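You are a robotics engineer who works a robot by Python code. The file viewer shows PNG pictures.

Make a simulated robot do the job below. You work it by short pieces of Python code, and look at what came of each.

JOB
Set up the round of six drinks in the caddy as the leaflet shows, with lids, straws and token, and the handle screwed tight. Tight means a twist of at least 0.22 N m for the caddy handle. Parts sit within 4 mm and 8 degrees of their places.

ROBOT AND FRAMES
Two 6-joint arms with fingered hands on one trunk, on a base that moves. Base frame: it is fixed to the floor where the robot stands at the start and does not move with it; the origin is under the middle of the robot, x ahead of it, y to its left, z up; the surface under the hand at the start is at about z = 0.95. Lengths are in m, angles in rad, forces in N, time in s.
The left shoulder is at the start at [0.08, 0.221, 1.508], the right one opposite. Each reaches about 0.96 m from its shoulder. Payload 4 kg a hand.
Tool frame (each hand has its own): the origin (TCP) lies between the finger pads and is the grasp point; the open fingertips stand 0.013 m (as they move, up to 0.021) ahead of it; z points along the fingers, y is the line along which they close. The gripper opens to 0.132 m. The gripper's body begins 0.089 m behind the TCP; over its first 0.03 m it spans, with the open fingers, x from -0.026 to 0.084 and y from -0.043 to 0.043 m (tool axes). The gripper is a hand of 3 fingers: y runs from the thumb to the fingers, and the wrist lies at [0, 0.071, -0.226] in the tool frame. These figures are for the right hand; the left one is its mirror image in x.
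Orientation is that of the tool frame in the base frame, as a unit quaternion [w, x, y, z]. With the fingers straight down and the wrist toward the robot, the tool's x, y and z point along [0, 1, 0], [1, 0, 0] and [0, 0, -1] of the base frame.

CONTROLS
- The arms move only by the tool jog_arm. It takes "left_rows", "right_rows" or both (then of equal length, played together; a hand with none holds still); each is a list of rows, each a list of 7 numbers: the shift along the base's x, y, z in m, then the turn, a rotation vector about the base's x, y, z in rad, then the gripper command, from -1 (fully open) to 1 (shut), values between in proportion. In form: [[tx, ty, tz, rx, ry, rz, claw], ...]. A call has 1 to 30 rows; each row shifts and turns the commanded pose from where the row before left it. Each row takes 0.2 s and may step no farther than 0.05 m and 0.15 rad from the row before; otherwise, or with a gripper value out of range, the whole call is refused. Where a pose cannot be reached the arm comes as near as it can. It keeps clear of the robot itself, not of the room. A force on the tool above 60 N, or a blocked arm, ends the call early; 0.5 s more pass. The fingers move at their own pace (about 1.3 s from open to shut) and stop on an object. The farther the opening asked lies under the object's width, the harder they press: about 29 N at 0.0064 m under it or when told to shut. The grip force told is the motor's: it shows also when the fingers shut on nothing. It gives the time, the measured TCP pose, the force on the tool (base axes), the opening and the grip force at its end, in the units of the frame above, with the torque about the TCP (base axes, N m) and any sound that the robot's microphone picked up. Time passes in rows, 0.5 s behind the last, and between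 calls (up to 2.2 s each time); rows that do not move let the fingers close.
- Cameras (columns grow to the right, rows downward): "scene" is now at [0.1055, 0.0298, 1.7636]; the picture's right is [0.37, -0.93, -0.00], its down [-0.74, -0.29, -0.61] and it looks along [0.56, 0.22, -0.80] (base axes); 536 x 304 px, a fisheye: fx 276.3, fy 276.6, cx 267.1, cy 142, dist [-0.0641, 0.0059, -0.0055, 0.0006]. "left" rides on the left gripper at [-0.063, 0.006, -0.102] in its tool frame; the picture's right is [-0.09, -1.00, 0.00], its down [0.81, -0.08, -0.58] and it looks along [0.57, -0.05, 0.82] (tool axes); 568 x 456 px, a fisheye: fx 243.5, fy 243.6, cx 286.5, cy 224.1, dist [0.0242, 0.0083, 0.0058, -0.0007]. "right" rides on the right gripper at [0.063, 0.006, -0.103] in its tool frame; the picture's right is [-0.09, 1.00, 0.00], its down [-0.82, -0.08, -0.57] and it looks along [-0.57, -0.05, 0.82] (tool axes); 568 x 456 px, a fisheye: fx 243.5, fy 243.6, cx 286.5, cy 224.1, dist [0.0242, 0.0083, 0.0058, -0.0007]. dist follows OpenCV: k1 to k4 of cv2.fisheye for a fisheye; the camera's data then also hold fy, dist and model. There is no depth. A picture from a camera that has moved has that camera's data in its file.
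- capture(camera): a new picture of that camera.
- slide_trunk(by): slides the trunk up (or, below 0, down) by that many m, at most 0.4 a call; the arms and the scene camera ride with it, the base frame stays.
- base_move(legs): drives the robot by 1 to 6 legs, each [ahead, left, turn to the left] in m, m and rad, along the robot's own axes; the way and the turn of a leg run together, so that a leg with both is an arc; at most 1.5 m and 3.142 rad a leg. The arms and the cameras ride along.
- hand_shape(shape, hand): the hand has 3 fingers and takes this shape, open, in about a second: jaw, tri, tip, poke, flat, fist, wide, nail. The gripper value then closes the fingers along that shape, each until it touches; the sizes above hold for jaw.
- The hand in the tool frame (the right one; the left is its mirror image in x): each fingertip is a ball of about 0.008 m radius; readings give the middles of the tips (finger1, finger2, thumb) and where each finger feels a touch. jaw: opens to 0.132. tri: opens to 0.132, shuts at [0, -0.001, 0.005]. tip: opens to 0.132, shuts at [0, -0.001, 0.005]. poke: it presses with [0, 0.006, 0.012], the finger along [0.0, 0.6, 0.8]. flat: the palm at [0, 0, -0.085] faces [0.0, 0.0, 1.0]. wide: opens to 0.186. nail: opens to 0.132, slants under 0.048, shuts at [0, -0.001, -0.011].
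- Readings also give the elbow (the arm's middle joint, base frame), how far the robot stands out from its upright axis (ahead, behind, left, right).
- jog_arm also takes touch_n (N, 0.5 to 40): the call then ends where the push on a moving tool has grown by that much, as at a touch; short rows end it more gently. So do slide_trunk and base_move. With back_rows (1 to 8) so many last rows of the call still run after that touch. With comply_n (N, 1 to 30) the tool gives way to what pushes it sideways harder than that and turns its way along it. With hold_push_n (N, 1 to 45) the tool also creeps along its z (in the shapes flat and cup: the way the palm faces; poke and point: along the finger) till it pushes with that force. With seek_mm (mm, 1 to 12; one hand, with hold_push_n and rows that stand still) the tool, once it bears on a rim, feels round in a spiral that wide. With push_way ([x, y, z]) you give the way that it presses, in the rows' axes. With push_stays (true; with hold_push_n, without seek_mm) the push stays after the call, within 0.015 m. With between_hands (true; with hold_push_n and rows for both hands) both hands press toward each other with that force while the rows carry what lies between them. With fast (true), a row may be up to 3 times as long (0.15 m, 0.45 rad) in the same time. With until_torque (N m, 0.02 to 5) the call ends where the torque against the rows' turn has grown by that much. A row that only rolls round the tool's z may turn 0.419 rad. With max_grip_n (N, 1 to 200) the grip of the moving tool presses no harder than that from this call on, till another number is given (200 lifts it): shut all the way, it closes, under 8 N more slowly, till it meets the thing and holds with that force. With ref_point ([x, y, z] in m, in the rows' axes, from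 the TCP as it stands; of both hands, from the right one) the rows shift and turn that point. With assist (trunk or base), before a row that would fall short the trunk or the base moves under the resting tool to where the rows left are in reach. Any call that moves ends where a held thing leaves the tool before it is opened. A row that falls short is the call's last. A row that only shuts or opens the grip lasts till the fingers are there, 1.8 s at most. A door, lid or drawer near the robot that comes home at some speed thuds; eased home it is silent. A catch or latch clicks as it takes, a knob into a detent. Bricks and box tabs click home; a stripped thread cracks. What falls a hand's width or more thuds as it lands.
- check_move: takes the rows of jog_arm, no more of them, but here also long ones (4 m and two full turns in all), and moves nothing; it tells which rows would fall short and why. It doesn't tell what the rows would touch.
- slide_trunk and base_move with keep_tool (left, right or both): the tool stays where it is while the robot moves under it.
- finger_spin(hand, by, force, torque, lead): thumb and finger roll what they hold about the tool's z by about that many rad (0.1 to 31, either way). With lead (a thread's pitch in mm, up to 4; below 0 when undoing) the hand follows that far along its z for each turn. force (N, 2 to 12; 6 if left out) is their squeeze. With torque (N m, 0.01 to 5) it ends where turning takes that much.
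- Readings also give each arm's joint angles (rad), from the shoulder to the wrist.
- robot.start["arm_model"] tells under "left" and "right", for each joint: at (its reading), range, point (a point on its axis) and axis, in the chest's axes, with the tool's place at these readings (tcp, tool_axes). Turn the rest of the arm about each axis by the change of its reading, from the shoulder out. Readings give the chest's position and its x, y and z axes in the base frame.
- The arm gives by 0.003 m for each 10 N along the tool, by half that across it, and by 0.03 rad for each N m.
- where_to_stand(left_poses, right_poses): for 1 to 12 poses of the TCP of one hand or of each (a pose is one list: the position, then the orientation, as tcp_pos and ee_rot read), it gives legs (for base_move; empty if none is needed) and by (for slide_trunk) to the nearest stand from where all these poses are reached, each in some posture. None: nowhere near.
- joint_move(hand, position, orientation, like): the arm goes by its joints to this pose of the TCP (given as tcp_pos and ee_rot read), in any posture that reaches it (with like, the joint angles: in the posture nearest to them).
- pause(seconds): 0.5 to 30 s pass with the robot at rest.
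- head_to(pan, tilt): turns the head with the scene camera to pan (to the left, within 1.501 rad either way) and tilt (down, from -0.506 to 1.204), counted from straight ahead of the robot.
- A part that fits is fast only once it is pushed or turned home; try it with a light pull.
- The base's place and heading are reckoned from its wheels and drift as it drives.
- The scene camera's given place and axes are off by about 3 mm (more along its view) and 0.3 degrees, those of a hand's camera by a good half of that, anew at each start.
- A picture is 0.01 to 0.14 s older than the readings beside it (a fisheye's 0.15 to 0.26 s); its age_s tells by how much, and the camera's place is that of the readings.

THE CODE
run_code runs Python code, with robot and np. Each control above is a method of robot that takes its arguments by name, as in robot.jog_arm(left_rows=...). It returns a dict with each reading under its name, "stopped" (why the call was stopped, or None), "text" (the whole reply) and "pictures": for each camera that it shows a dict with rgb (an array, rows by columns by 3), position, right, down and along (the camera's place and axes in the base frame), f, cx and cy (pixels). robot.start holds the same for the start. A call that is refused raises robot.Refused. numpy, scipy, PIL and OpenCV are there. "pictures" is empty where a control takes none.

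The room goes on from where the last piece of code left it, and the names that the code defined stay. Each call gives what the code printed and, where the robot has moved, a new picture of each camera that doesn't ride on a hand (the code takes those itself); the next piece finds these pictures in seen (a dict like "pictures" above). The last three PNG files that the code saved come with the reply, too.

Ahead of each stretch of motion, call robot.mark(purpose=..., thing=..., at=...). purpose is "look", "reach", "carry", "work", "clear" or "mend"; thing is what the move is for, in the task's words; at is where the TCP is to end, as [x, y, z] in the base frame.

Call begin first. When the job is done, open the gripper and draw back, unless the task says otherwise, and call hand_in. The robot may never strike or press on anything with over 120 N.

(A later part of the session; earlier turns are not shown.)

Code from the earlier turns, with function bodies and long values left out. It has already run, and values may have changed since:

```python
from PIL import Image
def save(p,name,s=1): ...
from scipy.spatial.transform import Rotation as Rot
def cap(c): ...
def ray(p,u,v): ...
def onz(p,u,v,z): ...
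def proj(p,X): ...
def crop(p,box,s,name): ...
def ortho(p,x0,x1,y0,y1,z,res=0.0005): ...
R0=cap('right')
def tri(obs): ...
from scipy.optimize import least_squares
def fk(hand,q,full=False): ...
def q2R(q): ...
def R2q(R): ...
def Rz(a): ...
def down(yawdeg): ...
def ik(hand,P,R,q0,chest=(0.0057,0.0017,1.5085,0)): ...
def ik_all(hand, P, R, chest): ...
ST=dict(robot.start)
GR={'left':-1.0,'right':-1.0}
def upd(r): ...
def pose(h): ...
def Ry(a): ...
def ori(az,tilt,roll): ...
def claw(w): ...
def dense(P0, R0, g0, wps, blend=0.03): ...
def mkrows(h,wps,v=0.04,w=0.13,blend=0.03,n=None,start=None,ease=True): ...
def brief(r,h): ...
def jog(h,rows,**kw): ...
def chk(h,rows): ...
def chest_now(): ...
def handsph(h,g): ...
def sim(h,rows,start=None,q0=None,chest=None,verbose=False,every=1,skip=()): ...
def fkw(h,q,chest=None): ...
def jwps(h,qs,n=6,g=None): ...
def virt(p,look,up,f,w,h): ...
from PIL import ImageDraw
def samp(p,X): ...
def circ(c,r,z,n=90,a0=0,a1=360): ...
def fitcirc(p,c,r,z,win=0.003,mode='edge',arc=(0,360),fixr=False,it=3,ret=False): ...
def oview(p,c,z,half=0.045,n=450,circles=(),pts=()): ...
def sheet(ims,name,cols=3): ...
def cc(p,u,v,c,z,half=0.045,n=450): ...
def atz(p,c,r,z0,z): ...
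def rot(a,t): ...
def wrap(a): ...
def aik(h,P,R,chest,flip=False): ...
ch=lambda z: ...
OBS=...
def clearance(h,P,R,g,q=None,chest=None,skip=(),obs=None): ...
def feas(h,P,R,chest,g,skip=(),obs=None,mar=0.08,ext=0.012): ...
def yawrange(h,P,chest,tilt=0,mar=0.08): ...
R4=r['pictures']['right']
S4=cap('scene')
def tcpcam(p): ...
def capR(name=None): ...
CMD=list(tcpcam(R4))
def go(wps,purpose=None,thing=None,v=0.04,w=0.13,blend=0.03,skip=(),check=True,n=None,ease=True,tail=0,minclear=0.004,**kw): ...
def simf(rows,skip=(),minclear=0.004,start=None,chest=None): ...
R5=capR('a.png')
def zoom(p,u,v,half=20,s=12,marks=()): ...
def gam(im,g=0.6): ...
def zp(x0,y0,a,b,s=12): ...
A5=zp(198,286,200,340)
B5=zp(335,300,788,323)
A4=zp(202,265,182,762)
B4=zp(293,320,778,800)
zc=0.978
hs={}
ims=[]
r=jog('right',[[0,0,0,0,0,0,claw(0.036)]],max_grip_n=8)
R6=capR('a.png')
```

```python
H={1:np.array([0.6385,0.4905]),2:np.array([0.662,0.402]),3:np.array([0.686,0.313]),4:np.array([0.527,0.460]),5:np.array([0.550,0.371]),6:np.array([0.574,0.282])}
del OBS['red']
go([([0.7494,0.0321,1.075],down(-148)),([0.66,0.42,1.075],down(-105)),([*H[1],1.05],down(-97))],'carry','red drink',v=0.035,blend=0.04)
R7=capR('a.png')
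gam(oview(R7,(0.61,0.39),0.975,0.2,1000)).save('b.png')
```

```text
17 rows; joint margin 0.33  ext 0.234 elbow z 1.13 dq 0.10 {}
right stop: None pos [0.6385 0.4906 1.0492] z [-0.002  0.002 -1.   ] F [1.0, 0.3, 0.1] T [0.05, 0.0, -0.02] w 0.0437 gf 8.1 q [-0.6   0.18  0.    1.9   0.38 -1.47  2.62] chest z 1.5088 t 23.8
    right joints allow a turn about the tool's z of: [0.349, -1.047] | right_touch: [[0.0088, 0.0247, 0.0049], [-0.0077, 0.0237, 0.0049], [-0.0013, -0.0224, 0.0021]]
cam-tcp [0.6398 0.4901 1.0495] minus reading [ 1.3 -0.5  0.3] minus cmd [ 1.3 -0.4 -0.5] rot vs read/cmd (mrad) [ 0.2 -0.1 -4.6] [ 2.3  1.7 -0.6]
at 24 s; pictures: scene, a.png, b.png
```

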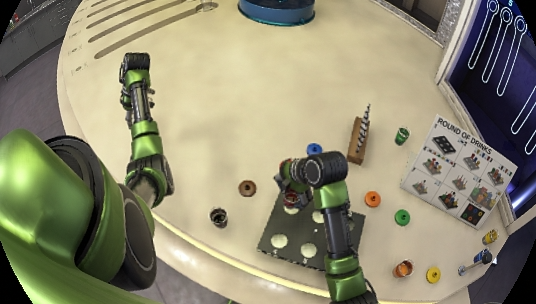

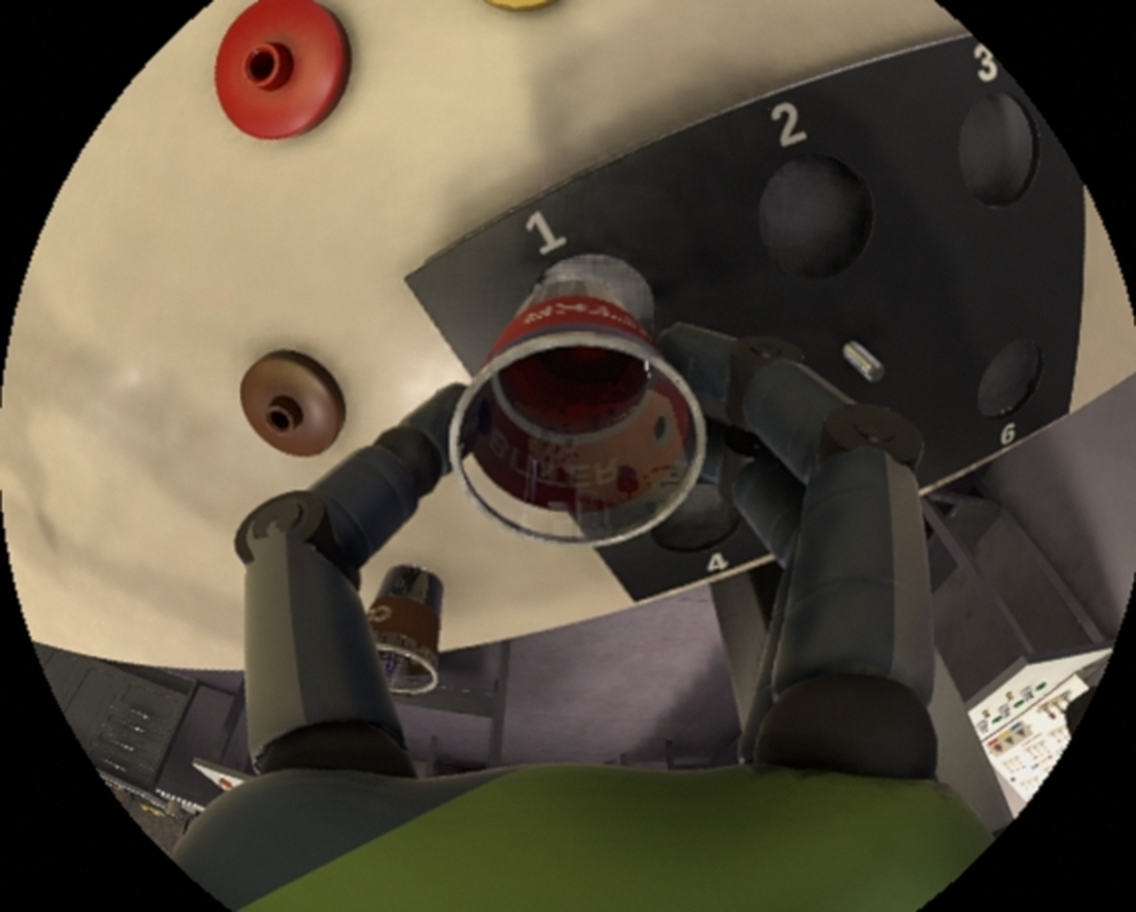

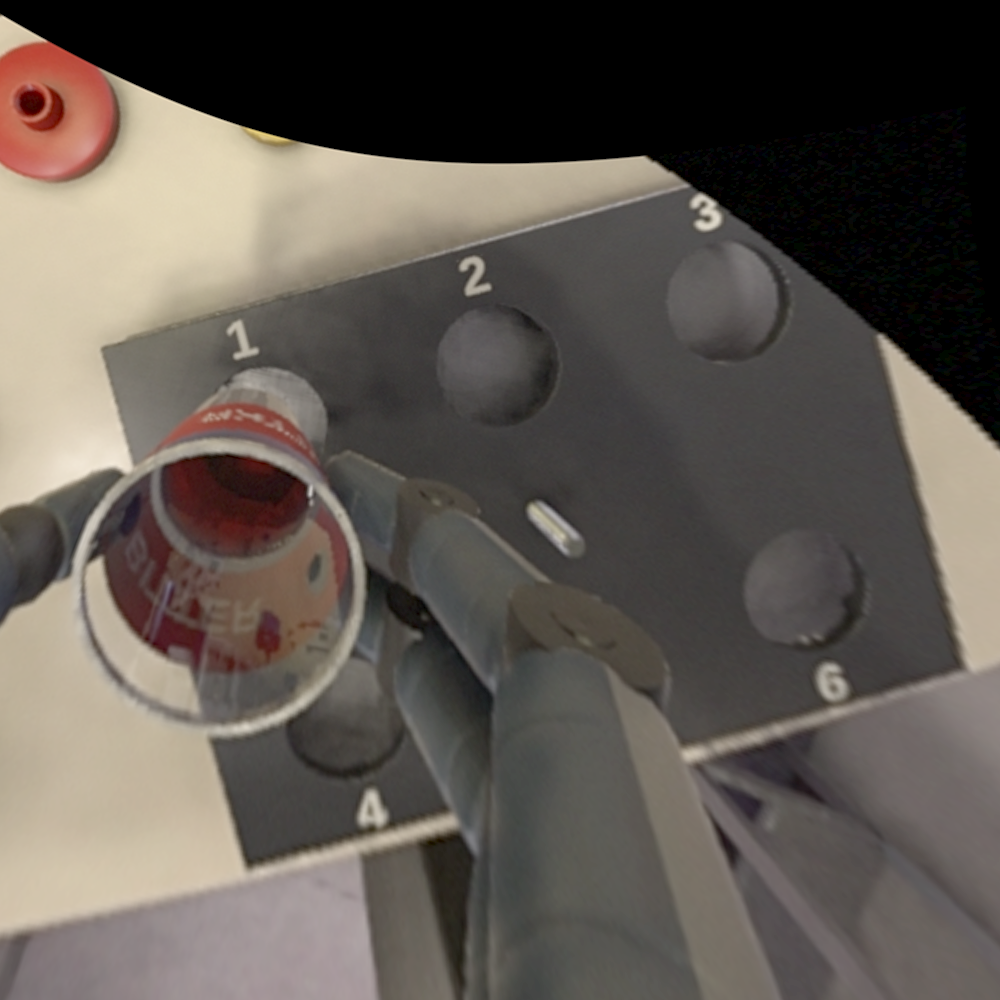

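```python
OB=[]  # (pic, name, uv, rho, sigma_px)
def addc(p,name,c,r,z,sig=0.4,userho=True,**kw):
    f=fitcirc(p,c,r,z,**kw); uv=proj(p,[*f[0],z]); OB.append((p,name,uv,f[1]/(p['position'][2]-z) if userho else None,sig))
    print(name,f[0].round(4),'r %.4f res %.5f'%(f[1],f[2])); return f
def addp(p,name,uv,sig=0.6): OB.append((p,name,np.array(uv,float),None,sig))
def blob(p,X,rad=0.012):
    xs=np.linspace(-rad,rad,49); A,B=np.meshgrid(xs,xs,indexing='ij'); Q=np.stack([X[0]+A,X[1]+B,np.full_like(A,X[2])],-1)
    I=samp(p,Q).mean(-1); w=np.clip(I-np.median(I)-8,0,None)*(A**2+B**2<rad**2); return (Q*w[...,None]).sum((0,1))/w.sum()
f7=lambda a,b:cc(R7,a,b,(0.61,0.39),0,0.2,1000)
for n,(a,b) in {'n1':(242,341),'n2':(474,276),'n3':(706,213),'n4':(372,808),'n6':(832,682)}.items():
    X=blob(R7,[*f7(a,b),0.975]); X=blob(R7,X); addp(R7,n,proj(R7,X),0.4)
f4=lambda a,b:cc(R4,a,b,(0.61,0.39),0,0.2,700)
for n,(a,b) in {'n1':(155,237),'n2':(310,193),'n3':(469,150),'n6':(558,473)}.items():
    X=blob(R4,[*f4(a,b),0.978]); X=blob(R4,X); addp(R4,n,proj(R4,X),0.4)
for n,(a,b) in {'n1':(153,241),'n2':(309,198),'n3':(466,155),'n4':(240,560),'n5':(398,517),'n6':(553,473)}.items():
    X=blob(S4,[*f4(a,b),0.978]); X=blob(S4,X); addp(S4,n,proj(S4,X),0.4)
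for n,(a,b) in {'n3':(447,669),'n2':(451,717),'n6':(685,688),'n5':(653,731)}.items():
    X=onz(R5,a/2-.25,b/2-.25,0.98); X=blob(R5,X,0.014); X=blob(R5,X,0.014); addp(R5,n,proj(R5,X),0.5)
for i,(a,b) in {2:(499,365),3:(729,302),6:(806,589)}.items(): addc(R7,'H%d'%i,f7(a,b),0.0245,0.975,win=0.002)
addc(R7,'H1',f7(267,428),0.0245,0.975,win=0.002,arc=(-105,25),fixr=True,userho=False,sig=0.8)
for i in hs: addp(S4,'H%d'%i,proj(S4,[*hs[i],0.978]),0.3)
addp(R5,'cFR',A5);addp(R4,'cFR',A4);addp(R5,'cNR',B5);addp(R4,'cNR',B4);addp(R7,'cNR',proj(R7,[*f7(965,668),0.975]),1.0)
for p in (R4,R5): addc(p,'rim_red0',(0.7496,0.0322),0.0272,1.016,mode='bright')
addc(R4,'rim_orange',(0.643,0.070),0.0272,1.016,mode='bright'); addc(R5,'rim_orange',(0.643,0.070),0.0272,1.016,mode='bright',arc=(-90,110),userho=False)
for p,(a,b) in ((R5,(808,150)),(R6,(893,156))):
    addc(p,'noz_yellow',onz(p,a/2,b/2,0.97),0.0076,0.97,win=0.0012,mode='bright')
addc(R7,'noz_red',onz(R7,131,32,0.97),0.0076,0.97,win=0.0012,mode='bright'); addc(R7,'noz_brown',onz(R7,141,208.5,0.97),0.0076,0.97,win=0.0012,mode='bright')
sheet([gam(oview(R7,c,0.975,0.04,400,pts=[onz(R7,*o[2],0.975) for o in OB if o[0] is R7],circles=[(onz(R7,*o[2],0.975),o[3]*(R7['position'][2]-0.975),0.975) for o in OB if o[0] is R7 and o[3]])) for c in [f7(267,428),f7(499,365),f7(729,302),f7(806,589),f7(35,105),onz(R7,141,208,0.97)]],'a.png')
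sheet([oview(S4,c,0.97,0.04,300) for c in [(0.696,-0.074),(0.822,0.141),(0.815,0.277),(0.755,0.582),(0.873,0.545),(0.607,0.638),(0.76,0.483),(0.465,0.63)]],'b.png',4)
```

```text
H2 [0.6636 0.391 ] r 0.0244 res 0.00023
H3 [0.6892 0.2987] r 0.0244 res 0.00016
H6 [0.5735 0.268 ] r 0.0242 res 0.00026
H1 [0.6385 0.4834] r 0.0245 res 0.00014
rim_red0 [0.7499 0.0323] r 0.0275 res 0.00013
rim_red0 [0.7494 0.0321] r 0.0271 res 0.00011
rim_orange [0.6434 0.0693] r 0.0275 res 0.00015
rim_orange [0.6433 0.0687] r 0.0272 res 0.00009
noz_yellow [ 0.6965 -0.0702] r 0.0077 res 0.00004
noz_yellow [ 0.6962 -0.07  ] r 0.0076 res 0.00005
noz_red [0.7714 0.5807] r 0.0077 res 0.00002
noz_brown [0.6241 0.6396] r 0.0085 res 0.00017
at 24 s; pictures: a.png, b.png
```

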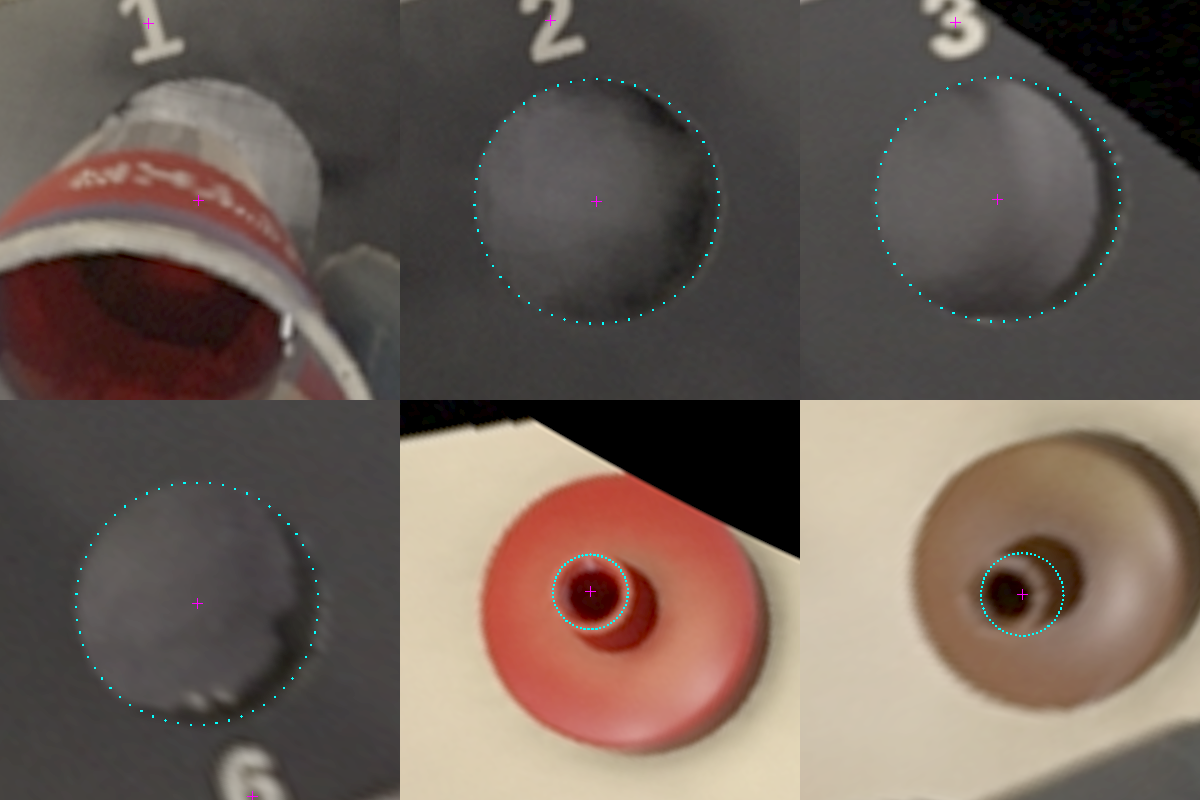

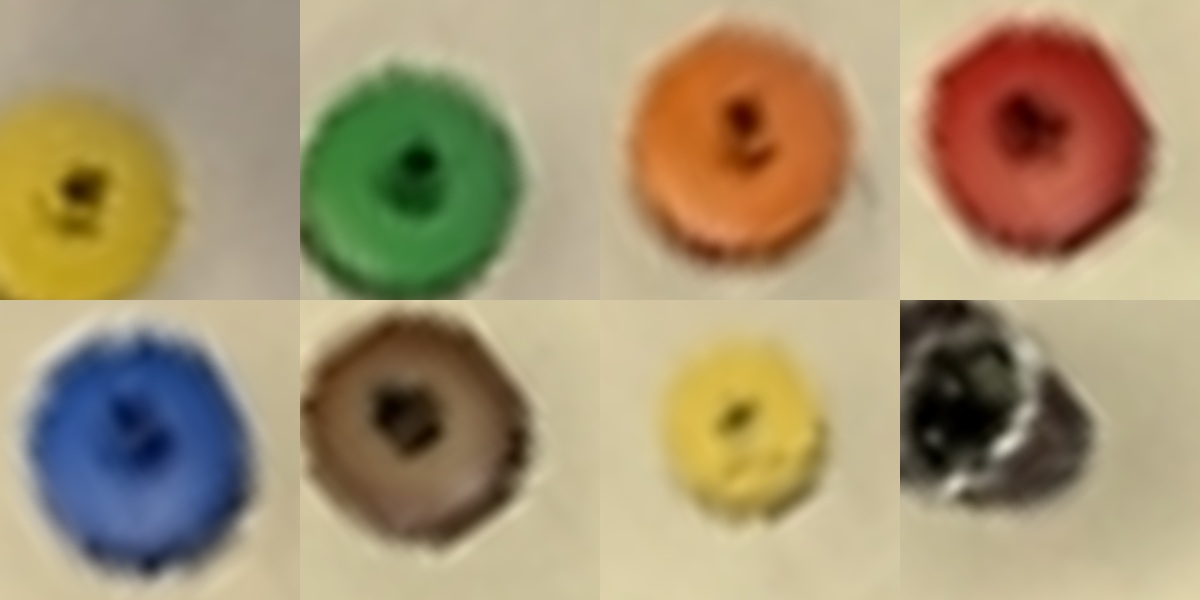

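```python
OB=[o for o in OB if o[1]!='noz_brown']
addp(R7,'noz_brown',proj(R7,[*cc(R7,212,194,onz(R7,141,208,0.97),0,0.04,400),0.975]),0.6)
for n,c,(a,b) in [('yellow',(0.696,-0.074),(68,208)),('green',(0.822,0.141),(108,187)),('orange',(0.815,0.277),(142,146)),('red',(0.755,0.582),(139,139)),('blue',(0.873,0.545),(140,150)),('brown',(0.607,0.638),(117,128))]:
    addc(S4,'lid_'+n,cc(S4,a,b,c,0,0.04,300),0.031,0.97,win=0.005,mode='chroma',userho=False,sig=0.3)
addc(S4,'lid_token',cc(S4,143,132,(0.76,0.483),0,0.04,300),0.023,0.97,win=0.005,mode='chroma',userho=False,sig=0.3)
addc(R4,'lid_green',(0.8315,0.1375),0.031,0.958,win=0.003,mode='chroma',userho=False,sig=0.6)
def keys(n):
    if n[0]=='H': return n,'plate','hole'
    if n[0] in 'nc' and '_' not in n: return n,'plate',None
    k,w=n.split('_',1)
    if k in('noz','lid'): return 'L'+w,k,k
    return n,k,k
PRI={'lid':(0.955,0.001)}
def corr(p,m,e=None):
    Rc=np.array([p['right'],p['down'],p['along']]).T; x=m if e is None else m+e
    R2_=Rc@Rot.from_rotvec(x[3:]).as_matrix(); q=dict(p); q.update(position=p['position']+Rc@x[:3],right=R2_[:,0],down=R2_[:,1],along=R2_[:,2]); return q
Z0={'plate':0.98,'rim':1.016,'noz':0.97,'lid':0.955}
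def BA(verbose=True,sp=0.0004,sr=0.0015):
    global MOUNT,SMOUNT,XY,ZZ,RR,PE
    pics=[]; 
    for o in OB:
        if not any(o[0] is p for p in pics): pics.append(o[0])
    xy={};zz={};rr={}
    for p,n,uv,rho,s in OB:
        a,b,c=keys(n); zz.setdefault(b,Z0.get(b,1.0)); xy.setdefault(a,onz(p,*uv,zz[b])[:2])
        if rho: rr.setdefault(c,rho*(p['position'][2]-zz[b]))
    kx,kz,kr=list(xy),list(zz),list(rr); npi=len(pics); pi=[[o[0] is p for p in pics].index(True) for o in OB]
    x0=np.r_[np.zeros(12+6*npi),np.ravel([xy[k] for k in kx]),[zz[k] for k in kz],[rr[k] for k in kr]]
    def un(x):
        i=12+6*npi; X=dict(zip(kx,x[i:i+2*len(kx)].reshape(-1,2))); i+=2*len(kx)
        return x[:6],x[6:12],x[12:12+6*npi].reshape(-1,6),X,dict(zip(kz,x[i:i+len(kz)])),dict(zip(kr,x[i+len(kz):]))
    def f(x,show=False):
        m,ms,E,X,Z,Rr=un(x); Q=[corr(p,ms if p['f']>260 else m,e) for p,e in zip(pics,E)]
        out=[m[:3]/0.0012,m[3:]/0.0025,ms[:3]/0.003,ms[3:]/0.005,(E[:,:3]/sp).ravel(),(E[:,3:]/sr).ravel()]
        for k,(mu,s) in PRI.items():
            if k in Z: out.append([(Z[k]-mu)/s])
        for (p,n,uv,rho,s),j in zip(OB,pi):
            a,b,c=keys(n); q=Q[j]; P=np.r_[X[a],Z[b]]; d=proj(q,P)-uv; e=0
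            out.append(d/s)
            if rho:
                e=(Rr[c]/(q['position'][2]-Z[b])/rho-1)*rho*(q['position'][2]-Z[b])/np.linalg.norm(P-q['position'])*p['f']; out.append([e/0.3])
            if show and (np.abs(d).max()>1.5*s or abs(e)>0.45): print('   pic',j,n,d.round(1),round(e,2))
        return np.concatenate(out)
    s=least_squares(f,x0,loss='soft_l1',f_scale=2.0,x_scale=1e-3)
    MOUNT,SMOUNT,E,XY,ZZ,RR=un(s.x); PE={id(p):e for p,e in zip(pics,E)}
    if verbose:
        f(s.x,True); sd=np.sqrt(np.diag(np.linalg.pinv(s.jac.T@s.jac)))
        print('cost',round(s.cost,1),'n',len(s.fun)-len(s.x),'mount',(MOUNT*1e3).round(1),'+-',(sd[:6]*1e3).round(1),'scene',(SMOUNT*1e3).round(1)); print({k:round(v,4) for k,v in ZZ.items()},{k:round(v,4) for k,v in RR.items()})
        print({k:v.round(4).tolist() for k,v in XY.items() if not(k[0] in 'nc' and '_' not in k)}); print('pic err max',(np.abs(E).max(0)*1e3).round(1))
def C(p): return corr(p,SMOUNT if p['f']>260 else MOUNT,PE.get(id(p)))
BA()
```

```text
lid_yellow [ 0.6798 -0.0499] r 0.0305 res 0.00062
lid_green [0.8113 0.1536] r 0.0291 res 0.00051
lid_orange [0.8152 0.2802] r 0.0294 res 0.00048
lid_red [0.7569 0.585 ] r 0.0283 res 0.00092
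lid_blue [0.8713 0.5473] r 0.0281 res 0.00066
lid_brown [0.6116 0.6472] r 0.0285 res 0.00062
lid_token [0.7651 0.4834] r 0.0226 res 0.00045
lid_green [0.8295 0.1355] r 0.0302 res 0.00046
   pic 2 n2 [-0.1  0.7] 0
   pic 2 n3 [0.  0.8] 0
   pic 2 n4 [-0.   0.7] 0
   pic 2 n5 [-0.1  2.6] 0
   pic 2 n6 [-0.2  0.7] 0
   pic 3 n3 [2.7 0.2] 0
   pic 3 n2 [2.2 0.6] 0
   pic 3 n6 [-3.  -0.2] 0
   pic 3 n5 [-1.2 -0.2] 0
   pic 2 H2 [-0.1 -0.5] 0
   pic 2 H3 [ 0.3 -0.5] 0
   pic 2 H6 [ 0.2 -0.6] 0
cost 59.1 n 57 mount [ 0.4  0.1 -0.3  0.7  3.6 -0.6] +- [1.  1.  1.  1.8 1.8 1.9] scene [ 4.1  0.5 -5.3  0.4  6.3 -4.1]
{'plate': np.float64(0.9822), 'rim': np.float64(1.0171), 'noz': np.float64(0.9675), 'lid': np.float64(0.9548)} {'hole': np.float64(0.0235), 'rim': np.float64(0.0271), 'noz': np.float64(0.0078)}
{'H2': [0.6652, 0.3929], 'H3': [0.69, 0.3039], 'H6': [0.578, 0.2735], 'H1': [0.6407, 0.4818], 'H4': [0.5282, 0.4507], 'H5': [0.5517, 0.3615], 'rim_red0': [0.7486, 0.0311], 'rim_orange': [0.6428, 0.0673], 'Lyellow': [0.6942, -0.0717], 'Lred': [0.7722, 0.5811], 'Lbrown': [0.6228, 0.643], 'Lgreen': [0.829, 0.1365], 'Lorange': [0.8329, 0.2673], 'Lblue': [0.8898, 0.5415], 'Ltoken': [0.7806, 0.476]}
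pic err max [0.2 0.1 0.2 0.2 0.6 0.7]
at 24 s; pictures: none, as the robot has not moved
```

```python
OB=[o for o in OB if not((o[0] is R5 and o[1][0]=='n' and '_' not in o[1]) or (o[0] is S4 and o[1][0]=='n'))]
BA()
def inhand(p,dz,r,rfix,**kw):
    P,R=tcpcam(p); q=C(p); f=fitcirc(q,P[:2],r,P[2]+dz,**kw); c,r_=f[:2]
    z=q['position'][2]-(q['position'][2]-P[2]-dz)*rfix/r_; c2,_=atz(q,c,r_,P[2]+dz,z)
    print('circle',c.round(4),'r %.4f res %.5f'%f[1:],'by radius:',c2.round(4),'dz %.4f'%(z-P[2]),'tool',(R.T@(np.r_[c,P[2]+dz]-P)*1e3).round(1)); return c,c2,z
for p in (R6,R7): c,_,_=inhand(p,0.0168,0.0273,0.0273,mode='bright')
P,R=tcpcam(R7)
sheet([gam(zoom(C(p),290,190,70,5,marks=np.r_[proj(C(p),circ(c_,0.021,tcpcam(p)[0][2]-0.0503,50)),proj(C(p),circ(c_,0.0235,tcpcam(p)[0][2]-0.026,50)),proj(C(p),circ(c_,0.0273,tcpcam(p)[0][2]+0.0168,50))])) for p,c_ in((R6,inhand(R6,0.0168,0.0273,0.0273,mode='bright')[0]),(R7,c))],'a.png')
```

```text
cost 11.4 n 39 mount [ 0.1  0.2 -0.1 -0.6  2.5 -0.7] +- [1.  1.  1.  1.9 1.8 2. ] scene [ 2.4 -1.4 -1.6 -1.2  7.9 -4.6]
{'plate': np.float64(0.9822), 'rim': np.float64(1.0163), 'noz': np.float64(0.9683), 'lid': np.float64(0.9549)} {'hole': np.float64(0.0234), 'rim': np.float64(0.0272), 'noz': np.float64(0.0077)}
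{'H2': [0.6648, 0.3938], 'H3': [0.6894, 0.3051], 'H6': [0.5779, 0.2749], 'H1': [0.6405, 0.4826], 'H4': [0.5294, 0.452], 'H5': [0.5529, 0.3631], 'rim_red0': [0.7487, 0.032], 'rim_orange': [0.6424, 0.0685], 'Lyellow': [0.6949, -0.0708], 'Lred': [0.7716, 0.5813], 'Lbrown': [0.623, 0.6433], 'Lgreen': [0.8292, 0.1378], 'Lorange': [0.8333, 0.2689], 'Lblue': [0.8897, 0.5422], 'Ltoken': [0.781, 0.477]}
pic err max [0.1 0.1 0.2 0.4 0.8 0.7]
circle [0.7485 0.0329] r 0.0275 res 0.00012 by radius: [0.7487 0.0325] dz 0.0174 tool [ -0.2   0.9 -16.8]
circle [0.6394 0.4888] r 0.0276 res 0.00013 by radius: [0.6401 0.4887] dz 0.0178 tool [ -0.3   1.3 -16.8]
circle [0.7485 0.0329] r 0.0275 res 0.00012 by radius: [0.7487 0.0325] dz 0.0174 tool [ -0.2   0.9 -16.8]
at 24 s; pictures: a.png
```

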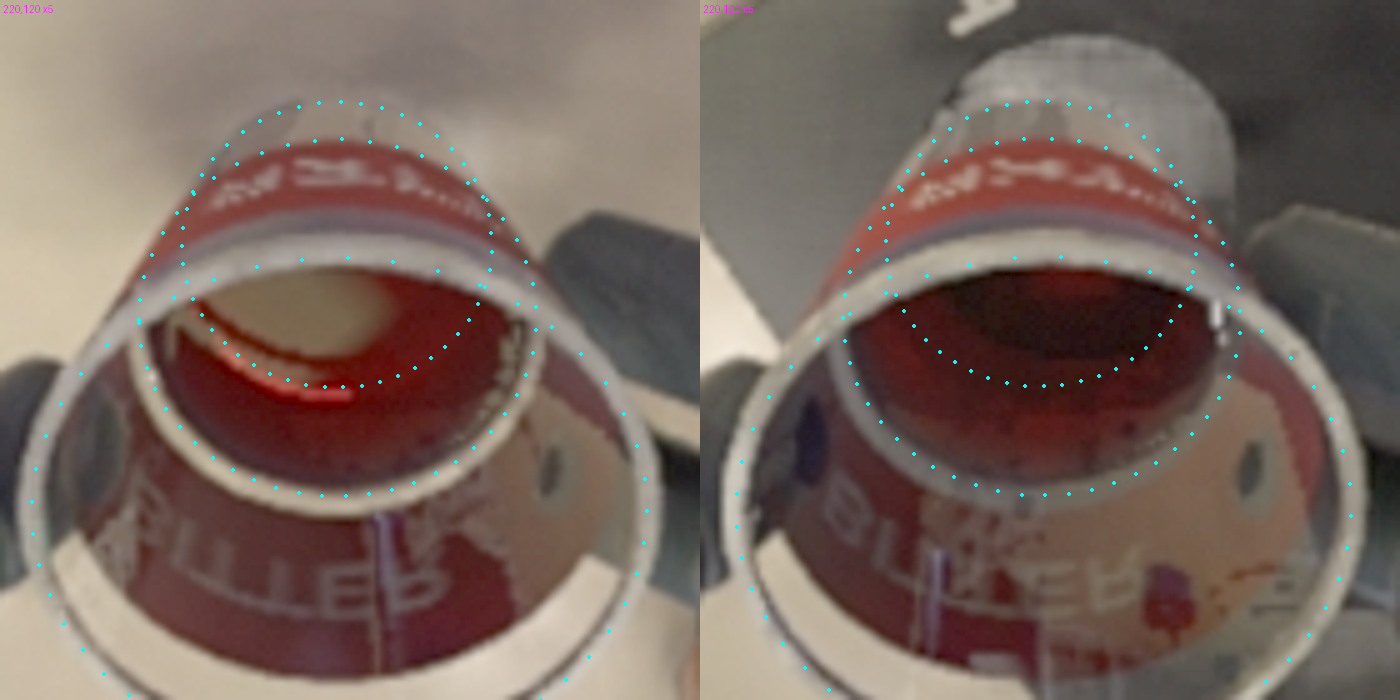

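```python
def off(p): return tcpcam(p)[0]-p['cmd'][0]
t=XY['H1']-off(R7)[:2]
go([([*t,1.038],down(-97)),([*t,1.022],down(-97))],'carry','red drink',v=0.012,blend=0.004)
r=go([([*t,1.002],down(-97))],v=0.004,ease=False,touch_n=3.0)
R8=capR('a.png')
```

```text
4 rows; joint margin 0.39  ext 0.226 elbow z 1.14 dq 0.03 {}
right stop: None pos [0.6396 0.4832 1.0209] z [-0.002  0.002 -1.   ] F [0.6, -0.2, -0.9] T [0.01, -0.03, 0.01] w 0.0437 gf 8.0 q [-0.59  0.14  0.    1.86  0.39 -1.4   2.58] chest z 1.5088 t 25.0
    right joints allow a turn about the tool's z of: [0.349, -1.047] | right_touch: [[0.0089, 0.024, 0.005], [-0.0084, 0.0241, 0.0055], [-0.0005, -0.0226, 0.0026]]
5 rows; joint margin 0.43  ext 0.215 elbow z 1.14 dq 0.01 {}
right stop: stopped in row 5 (right hand): the force on the tool changed by as much as was asked; the commanded pose now lies on the row's line, as far along as the tool got pos [0.6389 0.4843 1.0089] z [-0.002  0.002 -1.   ] F [0.4, 0.4, -0.7] T [0.0, -0.03, -0.02] w 0.0431 gf 7.7 q [-0.59  0.13  0.    1.83  0.39 -1.37  2.57] chest z 1.5073 t 26.5
    right joints allow a turn about the tool's z of: [0.349, -1.222] | stopped in row 5 (right hand): the force on the tool changed by as much as was asked; the commanded pose now lies on the row's line, as far along as the tool got | right_touch: [[0.0083, 0.0225, 0.0052], [-0.0084, 0.0241, 0.0048], [-0.0013, -0.0237, 0.0031]]
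cam-tcp [0.6398 0.4843 1.0082] minus reading [ 0.9 -0.  -0.7] minus cmd [ 0.9 -0.  -0.7] rot vs read/cmd (mrad) [ 0.  -0.2 -4.1] [ 0.  -0.2 -4.1]
at 27 s; pictures: scene, a.png
```

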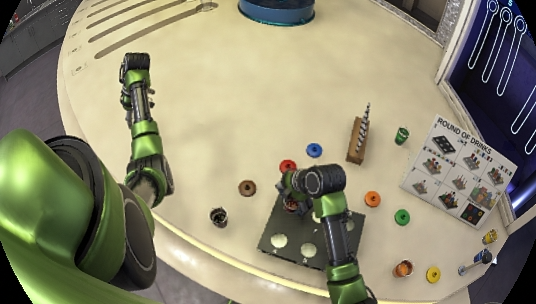

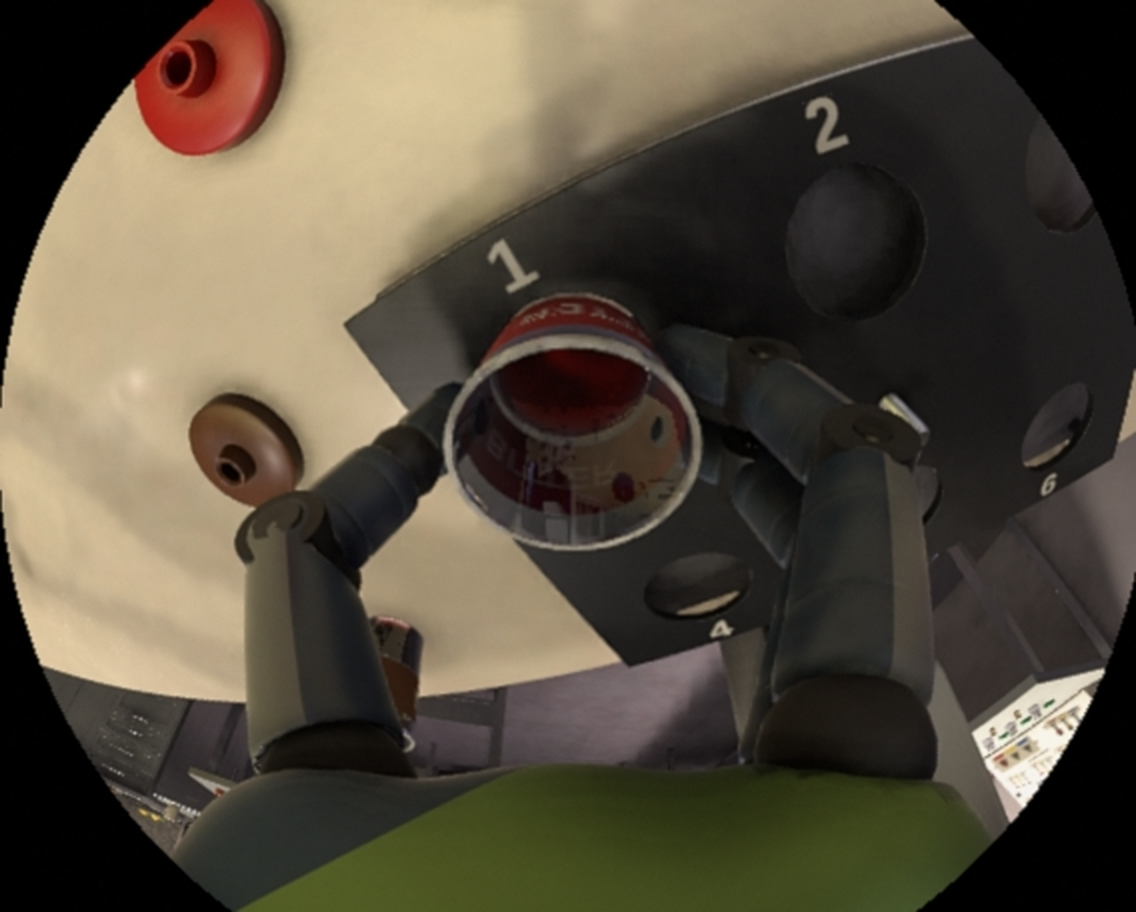

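```python
inhand(R8,0.0168,0.0273,0.0275,mode='bright')
def toolpt(p,u,v,x):
    P,R=tcpcam(p); o=R.T@(p['position']-P); d=R.T@ray(p,u,v); return (o+d*(x-o[0])/d[0]).round(4)
for p,pts in((R6,[(140,258,.011),(436,214,.023),(385,175,.021),(166,380,.011),(420,360,.023)]),(R5,[(124,268,.011),(462,220,.023),(420,177,.021)]),(R0,[(130,266,.011),(458,222,.023),(440,179,.021)])):
    print([toolpt(p,*a).tolist() for a in pts])
S5=cap('scene'); 
sheet([oview(C(S5),c,1.0163,0.045,300,circles=[(c,0.0272,1.0163)]) for c in [(0.84,-0.255),(0.934,-0.279)]]+[oview(C(S4),c,1.0163,0.045,300,circles=[(c,0.0272,1.0163)]) for c in [(0.4795,0.64),(1.143,0.268)]],'a.png',4)
```

```text
circle [0.6388 0.484 ] r 0.0278 res 0.00013 by radius: [0.6395 0.4838] dz 0.0178 tool [ -1.1   0.4 -16.8]
[[0.011, -0.0546, -0.0438], [0.023, 0.049, -0.0465], [0.021, 0.0438, -0.0125], [0.011, -0.0265, -0.0872], [0.023, 0.025, -0.0889]]
[[0.011, -0.0596, -0.0492], [0.023, 0.0567, -0.0508], [0.021, 0.0592, -0.0156]]
[[0.011, -0.0572, -0.0481], [0.023, 0.0545, -0.0516], [0.021, 0.0681, -0.0181]]
at 27 s; pictures: a.png
```

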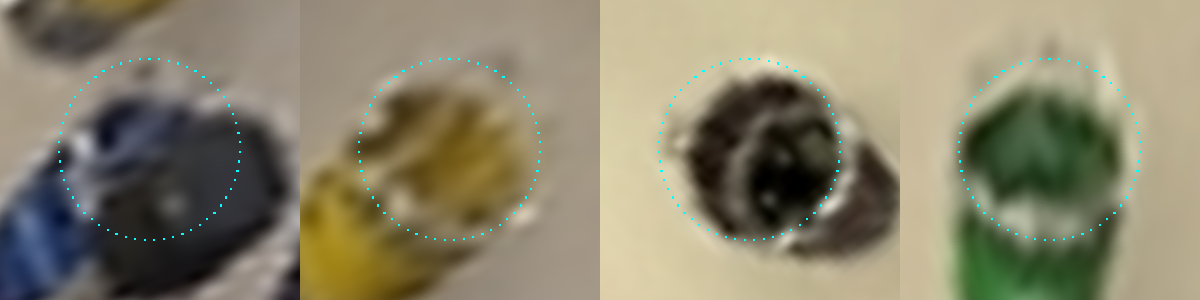

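```python
def handsph(h,g):
    w=0.132*(1-g)/2; W=[0,0.043,0.084,0.132]
    ch=np.array([[w/2+0.008,0.005,0.008],[np.interp(w,W,[0.027,0.045,0.059,0.069]),np.interp(w,W,[-0.010,-0.0125,-0.0156,-0.018]),0.0095],[np.interp(w,W,[0.044,0.052,0.058,0.057]),-0.047,0.012],[0.026,-0.088,0.014]])
    pts=np.array([ch[i]*(1-t)+ch[i+1]*t for i in range(3) for t in (0,1/3,2/3)]+[ch[3]]); s=[]
    for x,sg in ((0.012,1),(-0.012,1),(0,-1)): s+=[[x,sg*y,z,r] for y,z,r in pts]
    for y in(-0.018,0.018): s.append([0,y,-0.115,0.03])
    s+= [[0.066,0.006,-0.108,0.02],[0.045,0.006,-0.125,0.015],[0,0.012,-0.15,0.04],[0,0.04,-0.19,0.042],[0,0.071,-0.226,0.05]]
    s=np.array(s)
    if h=='left': s[:,0]*=-1
    return s
OFF0=np.array([0.0005,0,-0.0006])
def sync(p,R=None):
    CMD[0]=tcpcam(p)[0]-OFF0
    if R is not None: CMD[1]=R
def grip(w,**kw): return jog('right',[[0,0,0,0,0,0,claw(w)]],**kw)
def release(dz,w,thing,wps,skip=(),**kw):
    g0=GR['right']; pre=([[0,0,-dz,0,0,0,g0]] if dz else [])+[[0,0,0,0,0,0,claw(w)]]
    robot.mark(purpose='clear',thing=thing,at=[float(x) for x in wps[0][0]])
    r=jog('right',pre); CMD[0]=CMD[0]-[0,0,dz]; return r
sync(R8,down(-97))
OBS.update(blue=(0.84,-0.255,0.028,1.017),yellow=(0.934,-0.279,0.028,1.017),orange=(0.6424,0.0685,0.028,1.017),cola=(0.479,0.639,0.028,1.017),green=(1.143,0.268,0.028,1.017),handle=(0.765,-0.198,0.02,1.112),red=(*XY['H1'],0.028,1.025))
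p0=CMD[0].copy()
wps=[([p0[0],p0[1],1.07],down(-97),claw(0.072)),([0.80,0.0,1.15],down(-148),claw(0.076)),([0.84,-0.255,1.15],down(-172),None),([0.84,-0.255,1.06],down(-172),None)]
GRs=GR['right']; GR['right']=claw(0.072); ok=simf(mkrows('right',wps,start=tuple(CMD),blend=0.05)); GR['right']=GRs
if ok:
    release(0.0015,0.072,'red drink',wps)
    go(wps,'reach','blue drink',v=0.045,blend=0.05)
    R9=capR('a.png'); print(fitcirc(C(R9),(0.84,-0.255),0.0272,1.0163,win=0.004,mode='bright'))
```

```text
25 rows; joint margin 0.17  ext 0.121 elbow z 1.14 dq 0.11 {'handle': (0.024, 24), 'red': (0.008, 0)}
right stop: None pos [0.6385 0.4849 1.0074] z [-0.002  0.004 -1.   ] F [-0.6, -0.2, -0.8] T [-0.02, 0.0, 0.03] w 0.0701 gf 0.1 q [-0.59  0.13  0.    1.83  0.39 -1.36  2.57] chest z 1.5076 t 28.0
    right joints allow a turn about the tool's z of: [0.349, -1.222]
22 rows; joint margin 0.17  ext 0.120 elbow z 1.14 dq 0.12 {'handle': (0.024, 21), 'red': (0.008, 0)}
right stop: None pos [ 0.839  -0.2551  1.0609] z [ 0.002 -0.001 -1.   ] F [0.7, -0.4, -0.1] T [-0.01, 0.02, 0.02] w 0.074 gf 0.1 q [ 0.97  0.52  0.    1.41  0.52 -1.45  2.34] chest z 1.5087 t 33.7
    right joints allow a turn about the tool's z of: [0.524, -1.047]
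cam-tcp [ 0.8402 -0.2555  1.0591] minus reading [ 1.2 -0.4 -1.8] minus cmd [ 0.2 -0.5 -0.9] rot vs read/cmd (mrad) [-0.  -0.7 -2.6] [-1.3 -2.2 -2.1]
(array([ 0.8363, -0.2562]), np.float64(0.027150296403781783), np.float64(7.988830569239519e-05))
at 34 s; pictures: scene, a.png
```

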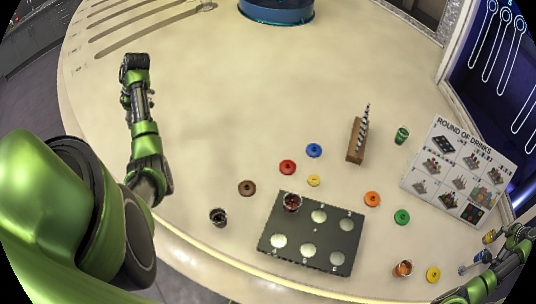

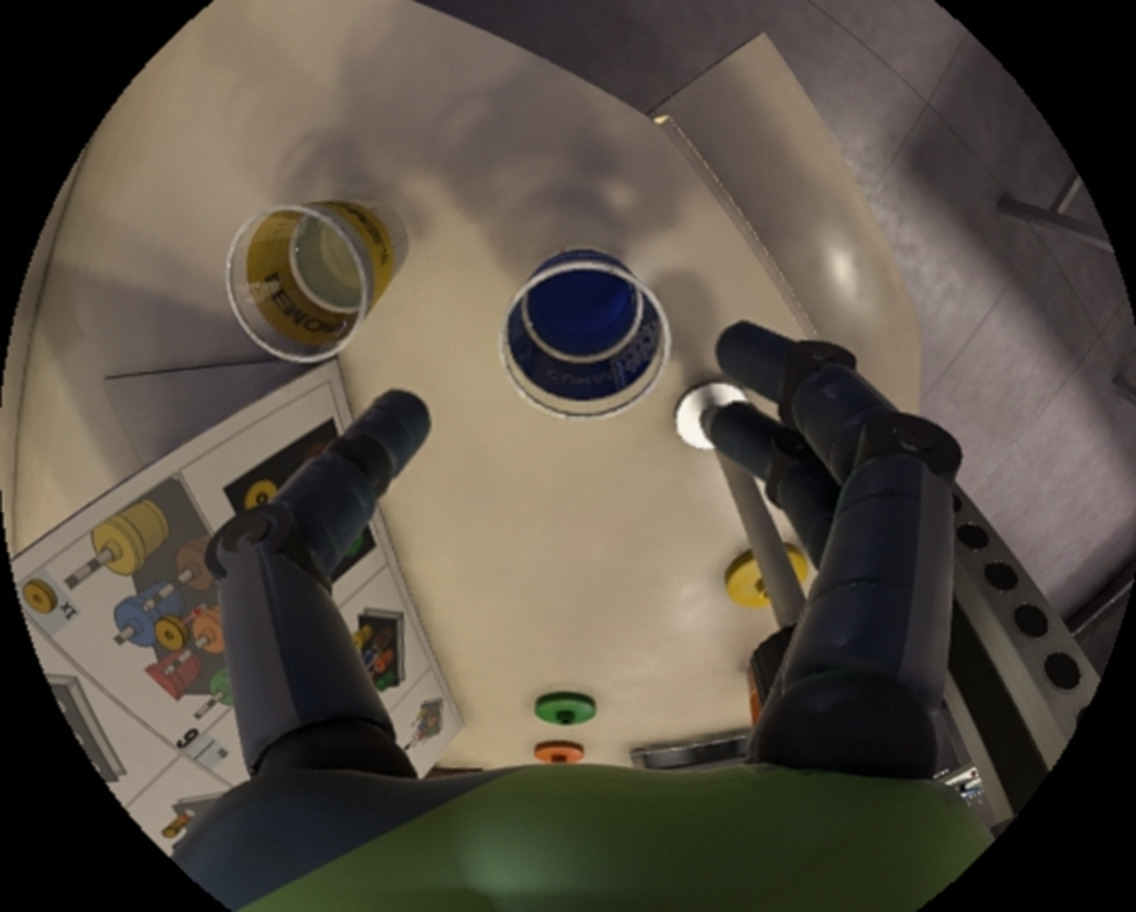

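```python
addc(R9,'rim_blue0',(0.8363,-0.2562),0.0272,1.0163,mode='bright')
fy=fitcirc(C(R9),onz(R9,149,141,1.0163),0.0272,1.0163,win=0.003,mode='bright'); print('yellow',fy)
OBS['yellow']=(*fy[0],0.028,1.017)
def pickcup(c,yaw,name,thing,p=None,wopen=0.074):
    o=OFF0 if p is None else off(p); ty=down(yaw)[:,1]
    t=np.array([c[0],c[1],1.0003])-o-0.001*ty
    if go([([t[0],t[1],1.035],down(yaw),claw(wopen)),(t,down(yaw),claw(wopen))],'reach',thing,v=0.022,skip=(name,),blend=0.01) is None: return False
    r=grip(0.036,max_grip_n=8); OBS.pop(name,None)
    return 0.040<ST['right_width']<0.047
if pickcup((0.8363,-0.2562),-170,'blue','blue drink',R9):
    R10=capR(); inhand(R10,0.0168,0.0273,0.0275,mode='bright')
    p0=CMD[0].copy(); t=XY['H2']-OFF0[:2]
    go([([p0[0]+0.004,p0[1],1.10],down(-170)),([0.865,-0.19,1.135],down(-166)),([0.82,-0.02,1.125],down(-152)),([t[0]+0.015,t[1]-0.04,1.095],down(-123)),([*t,1.09],down(-120)),([*t,1.045],down(-120))],'carry','blue drink',v=0.036,blend=0.03)
    R11=capR('a.png'); inhand(R11,0.0168,0.0273,0.0275,mode='bright')
    gam(oview(C(R11),(0.61,0.39),ZZ['plate'],0.2,1000,circles=[(XY['H%d'%i],0.0235,ZZ['plate']) for i in range(1,7)])).save('b.png')
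```

```text
rim_blue0 [ 0.8369 -0.2566] r 0.0270 res 0.00007
yellow (array([ 0.9353, -0.2776]), np.float64(0.02715771205020932), np.float64(6.961495687215526e-05))
5 rows; joint margin 0.59  ext 0.097 elbow z 1.20 dq 0.04 {'handle': (0.024, 0), 'yellow': (0.016, 4)}
right stop: None pos [ 0.8351 -0.2555  1.0012] z [ 0. -0. -1.] F [-0.2, -0.2, 0.9] T [-0.01, 0.01, 0.0] w 0.0731 gf 0.1 q [ 0.98  0.5   0.    1.28  0.55 -1.33  2.23] chest z 1.5087 t 35.1
    right joints allow a turn about the tool's z of: [0.698, -1.745]
right stop: None pos [ 0.8352 -0.2555  1.0012] z [ 0. -0. -1.] F [0.1, 0.8, 0.4] T [0.01, 0.0, 0.0] w 0.0431 gf 8.3 q [ 0.98  0.5   0.    1.28  0.55 -1.33  2.23] chest z 1.5087 t 36.6
    right joints allow a turn about the tool's z of: [0.698, -1.745] | right_touch: [[0.0088, 0.0252, 0.005], [-0.0082, 0.0238, 0.0057], [-0.0013, -0.022, 0.0027]]
cam-tcp [ 0.8367 -0.2556  1.0005] minus reading [ 1.5 -0.1 -0.7] minus cmd [-0.3 -0.1 -0.7] rot vs read/cmd (mrad) [-2.3  1.3 -4. ] [-2.3  1.3 -4.4]
circle [ 0.8357 -0.257 ] r 0.0273 res 0.00013 by radius: [ 0.8357 -0.2566] dz 0.0163 tool [  1.2   1.3 -16.8]
25 rows; joint margin 0.15 (22, array([-0.44,  0.07,  2.12,  0.23, -1.53,  2.85])) ext 0.104 elbow z 1.14 dq 0.10 {'handle': (0.024, 3), 'yellow': (0.029, 0)}
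right stop: None pos [0.6616 0.3935 1.0439] z [-0.003 -0.003 -1.   ] F [0.0, 0.1, 0.1] T [0.01, 0.02, -0.01] w 0.0428 gf 7.9 q [-0.45  0.01  0.    2.08  0.22 -1.43  2.84] chest z 1.5075 t 42.8
    right joints allow a turn about the tool's z of: [0.175, -1.222] | right_touch: [[0.0088, 0.0251, 0.0056], [-0.008, 0.0222, 0.0039], [0.0, -0.0227, 0.0026]]
cam-tcp [0.6642 0.394  1.043 ] minus reading [ 2.6  0.5 -0.9] minus cmd [-0.   0.3 -2. ] rot vs read/cmd (mrad) [-0.1 -1.  -0.8] [-3.4  2.  -5.5]
circle [0.664  0.3928] r 0.0281 res 0.00010 by radius: [0.665  0.3921] dz 0.0185 tool [  0.4   1.2 -16.8]
at 43 s; pictures: scene, a.png, b.png
```

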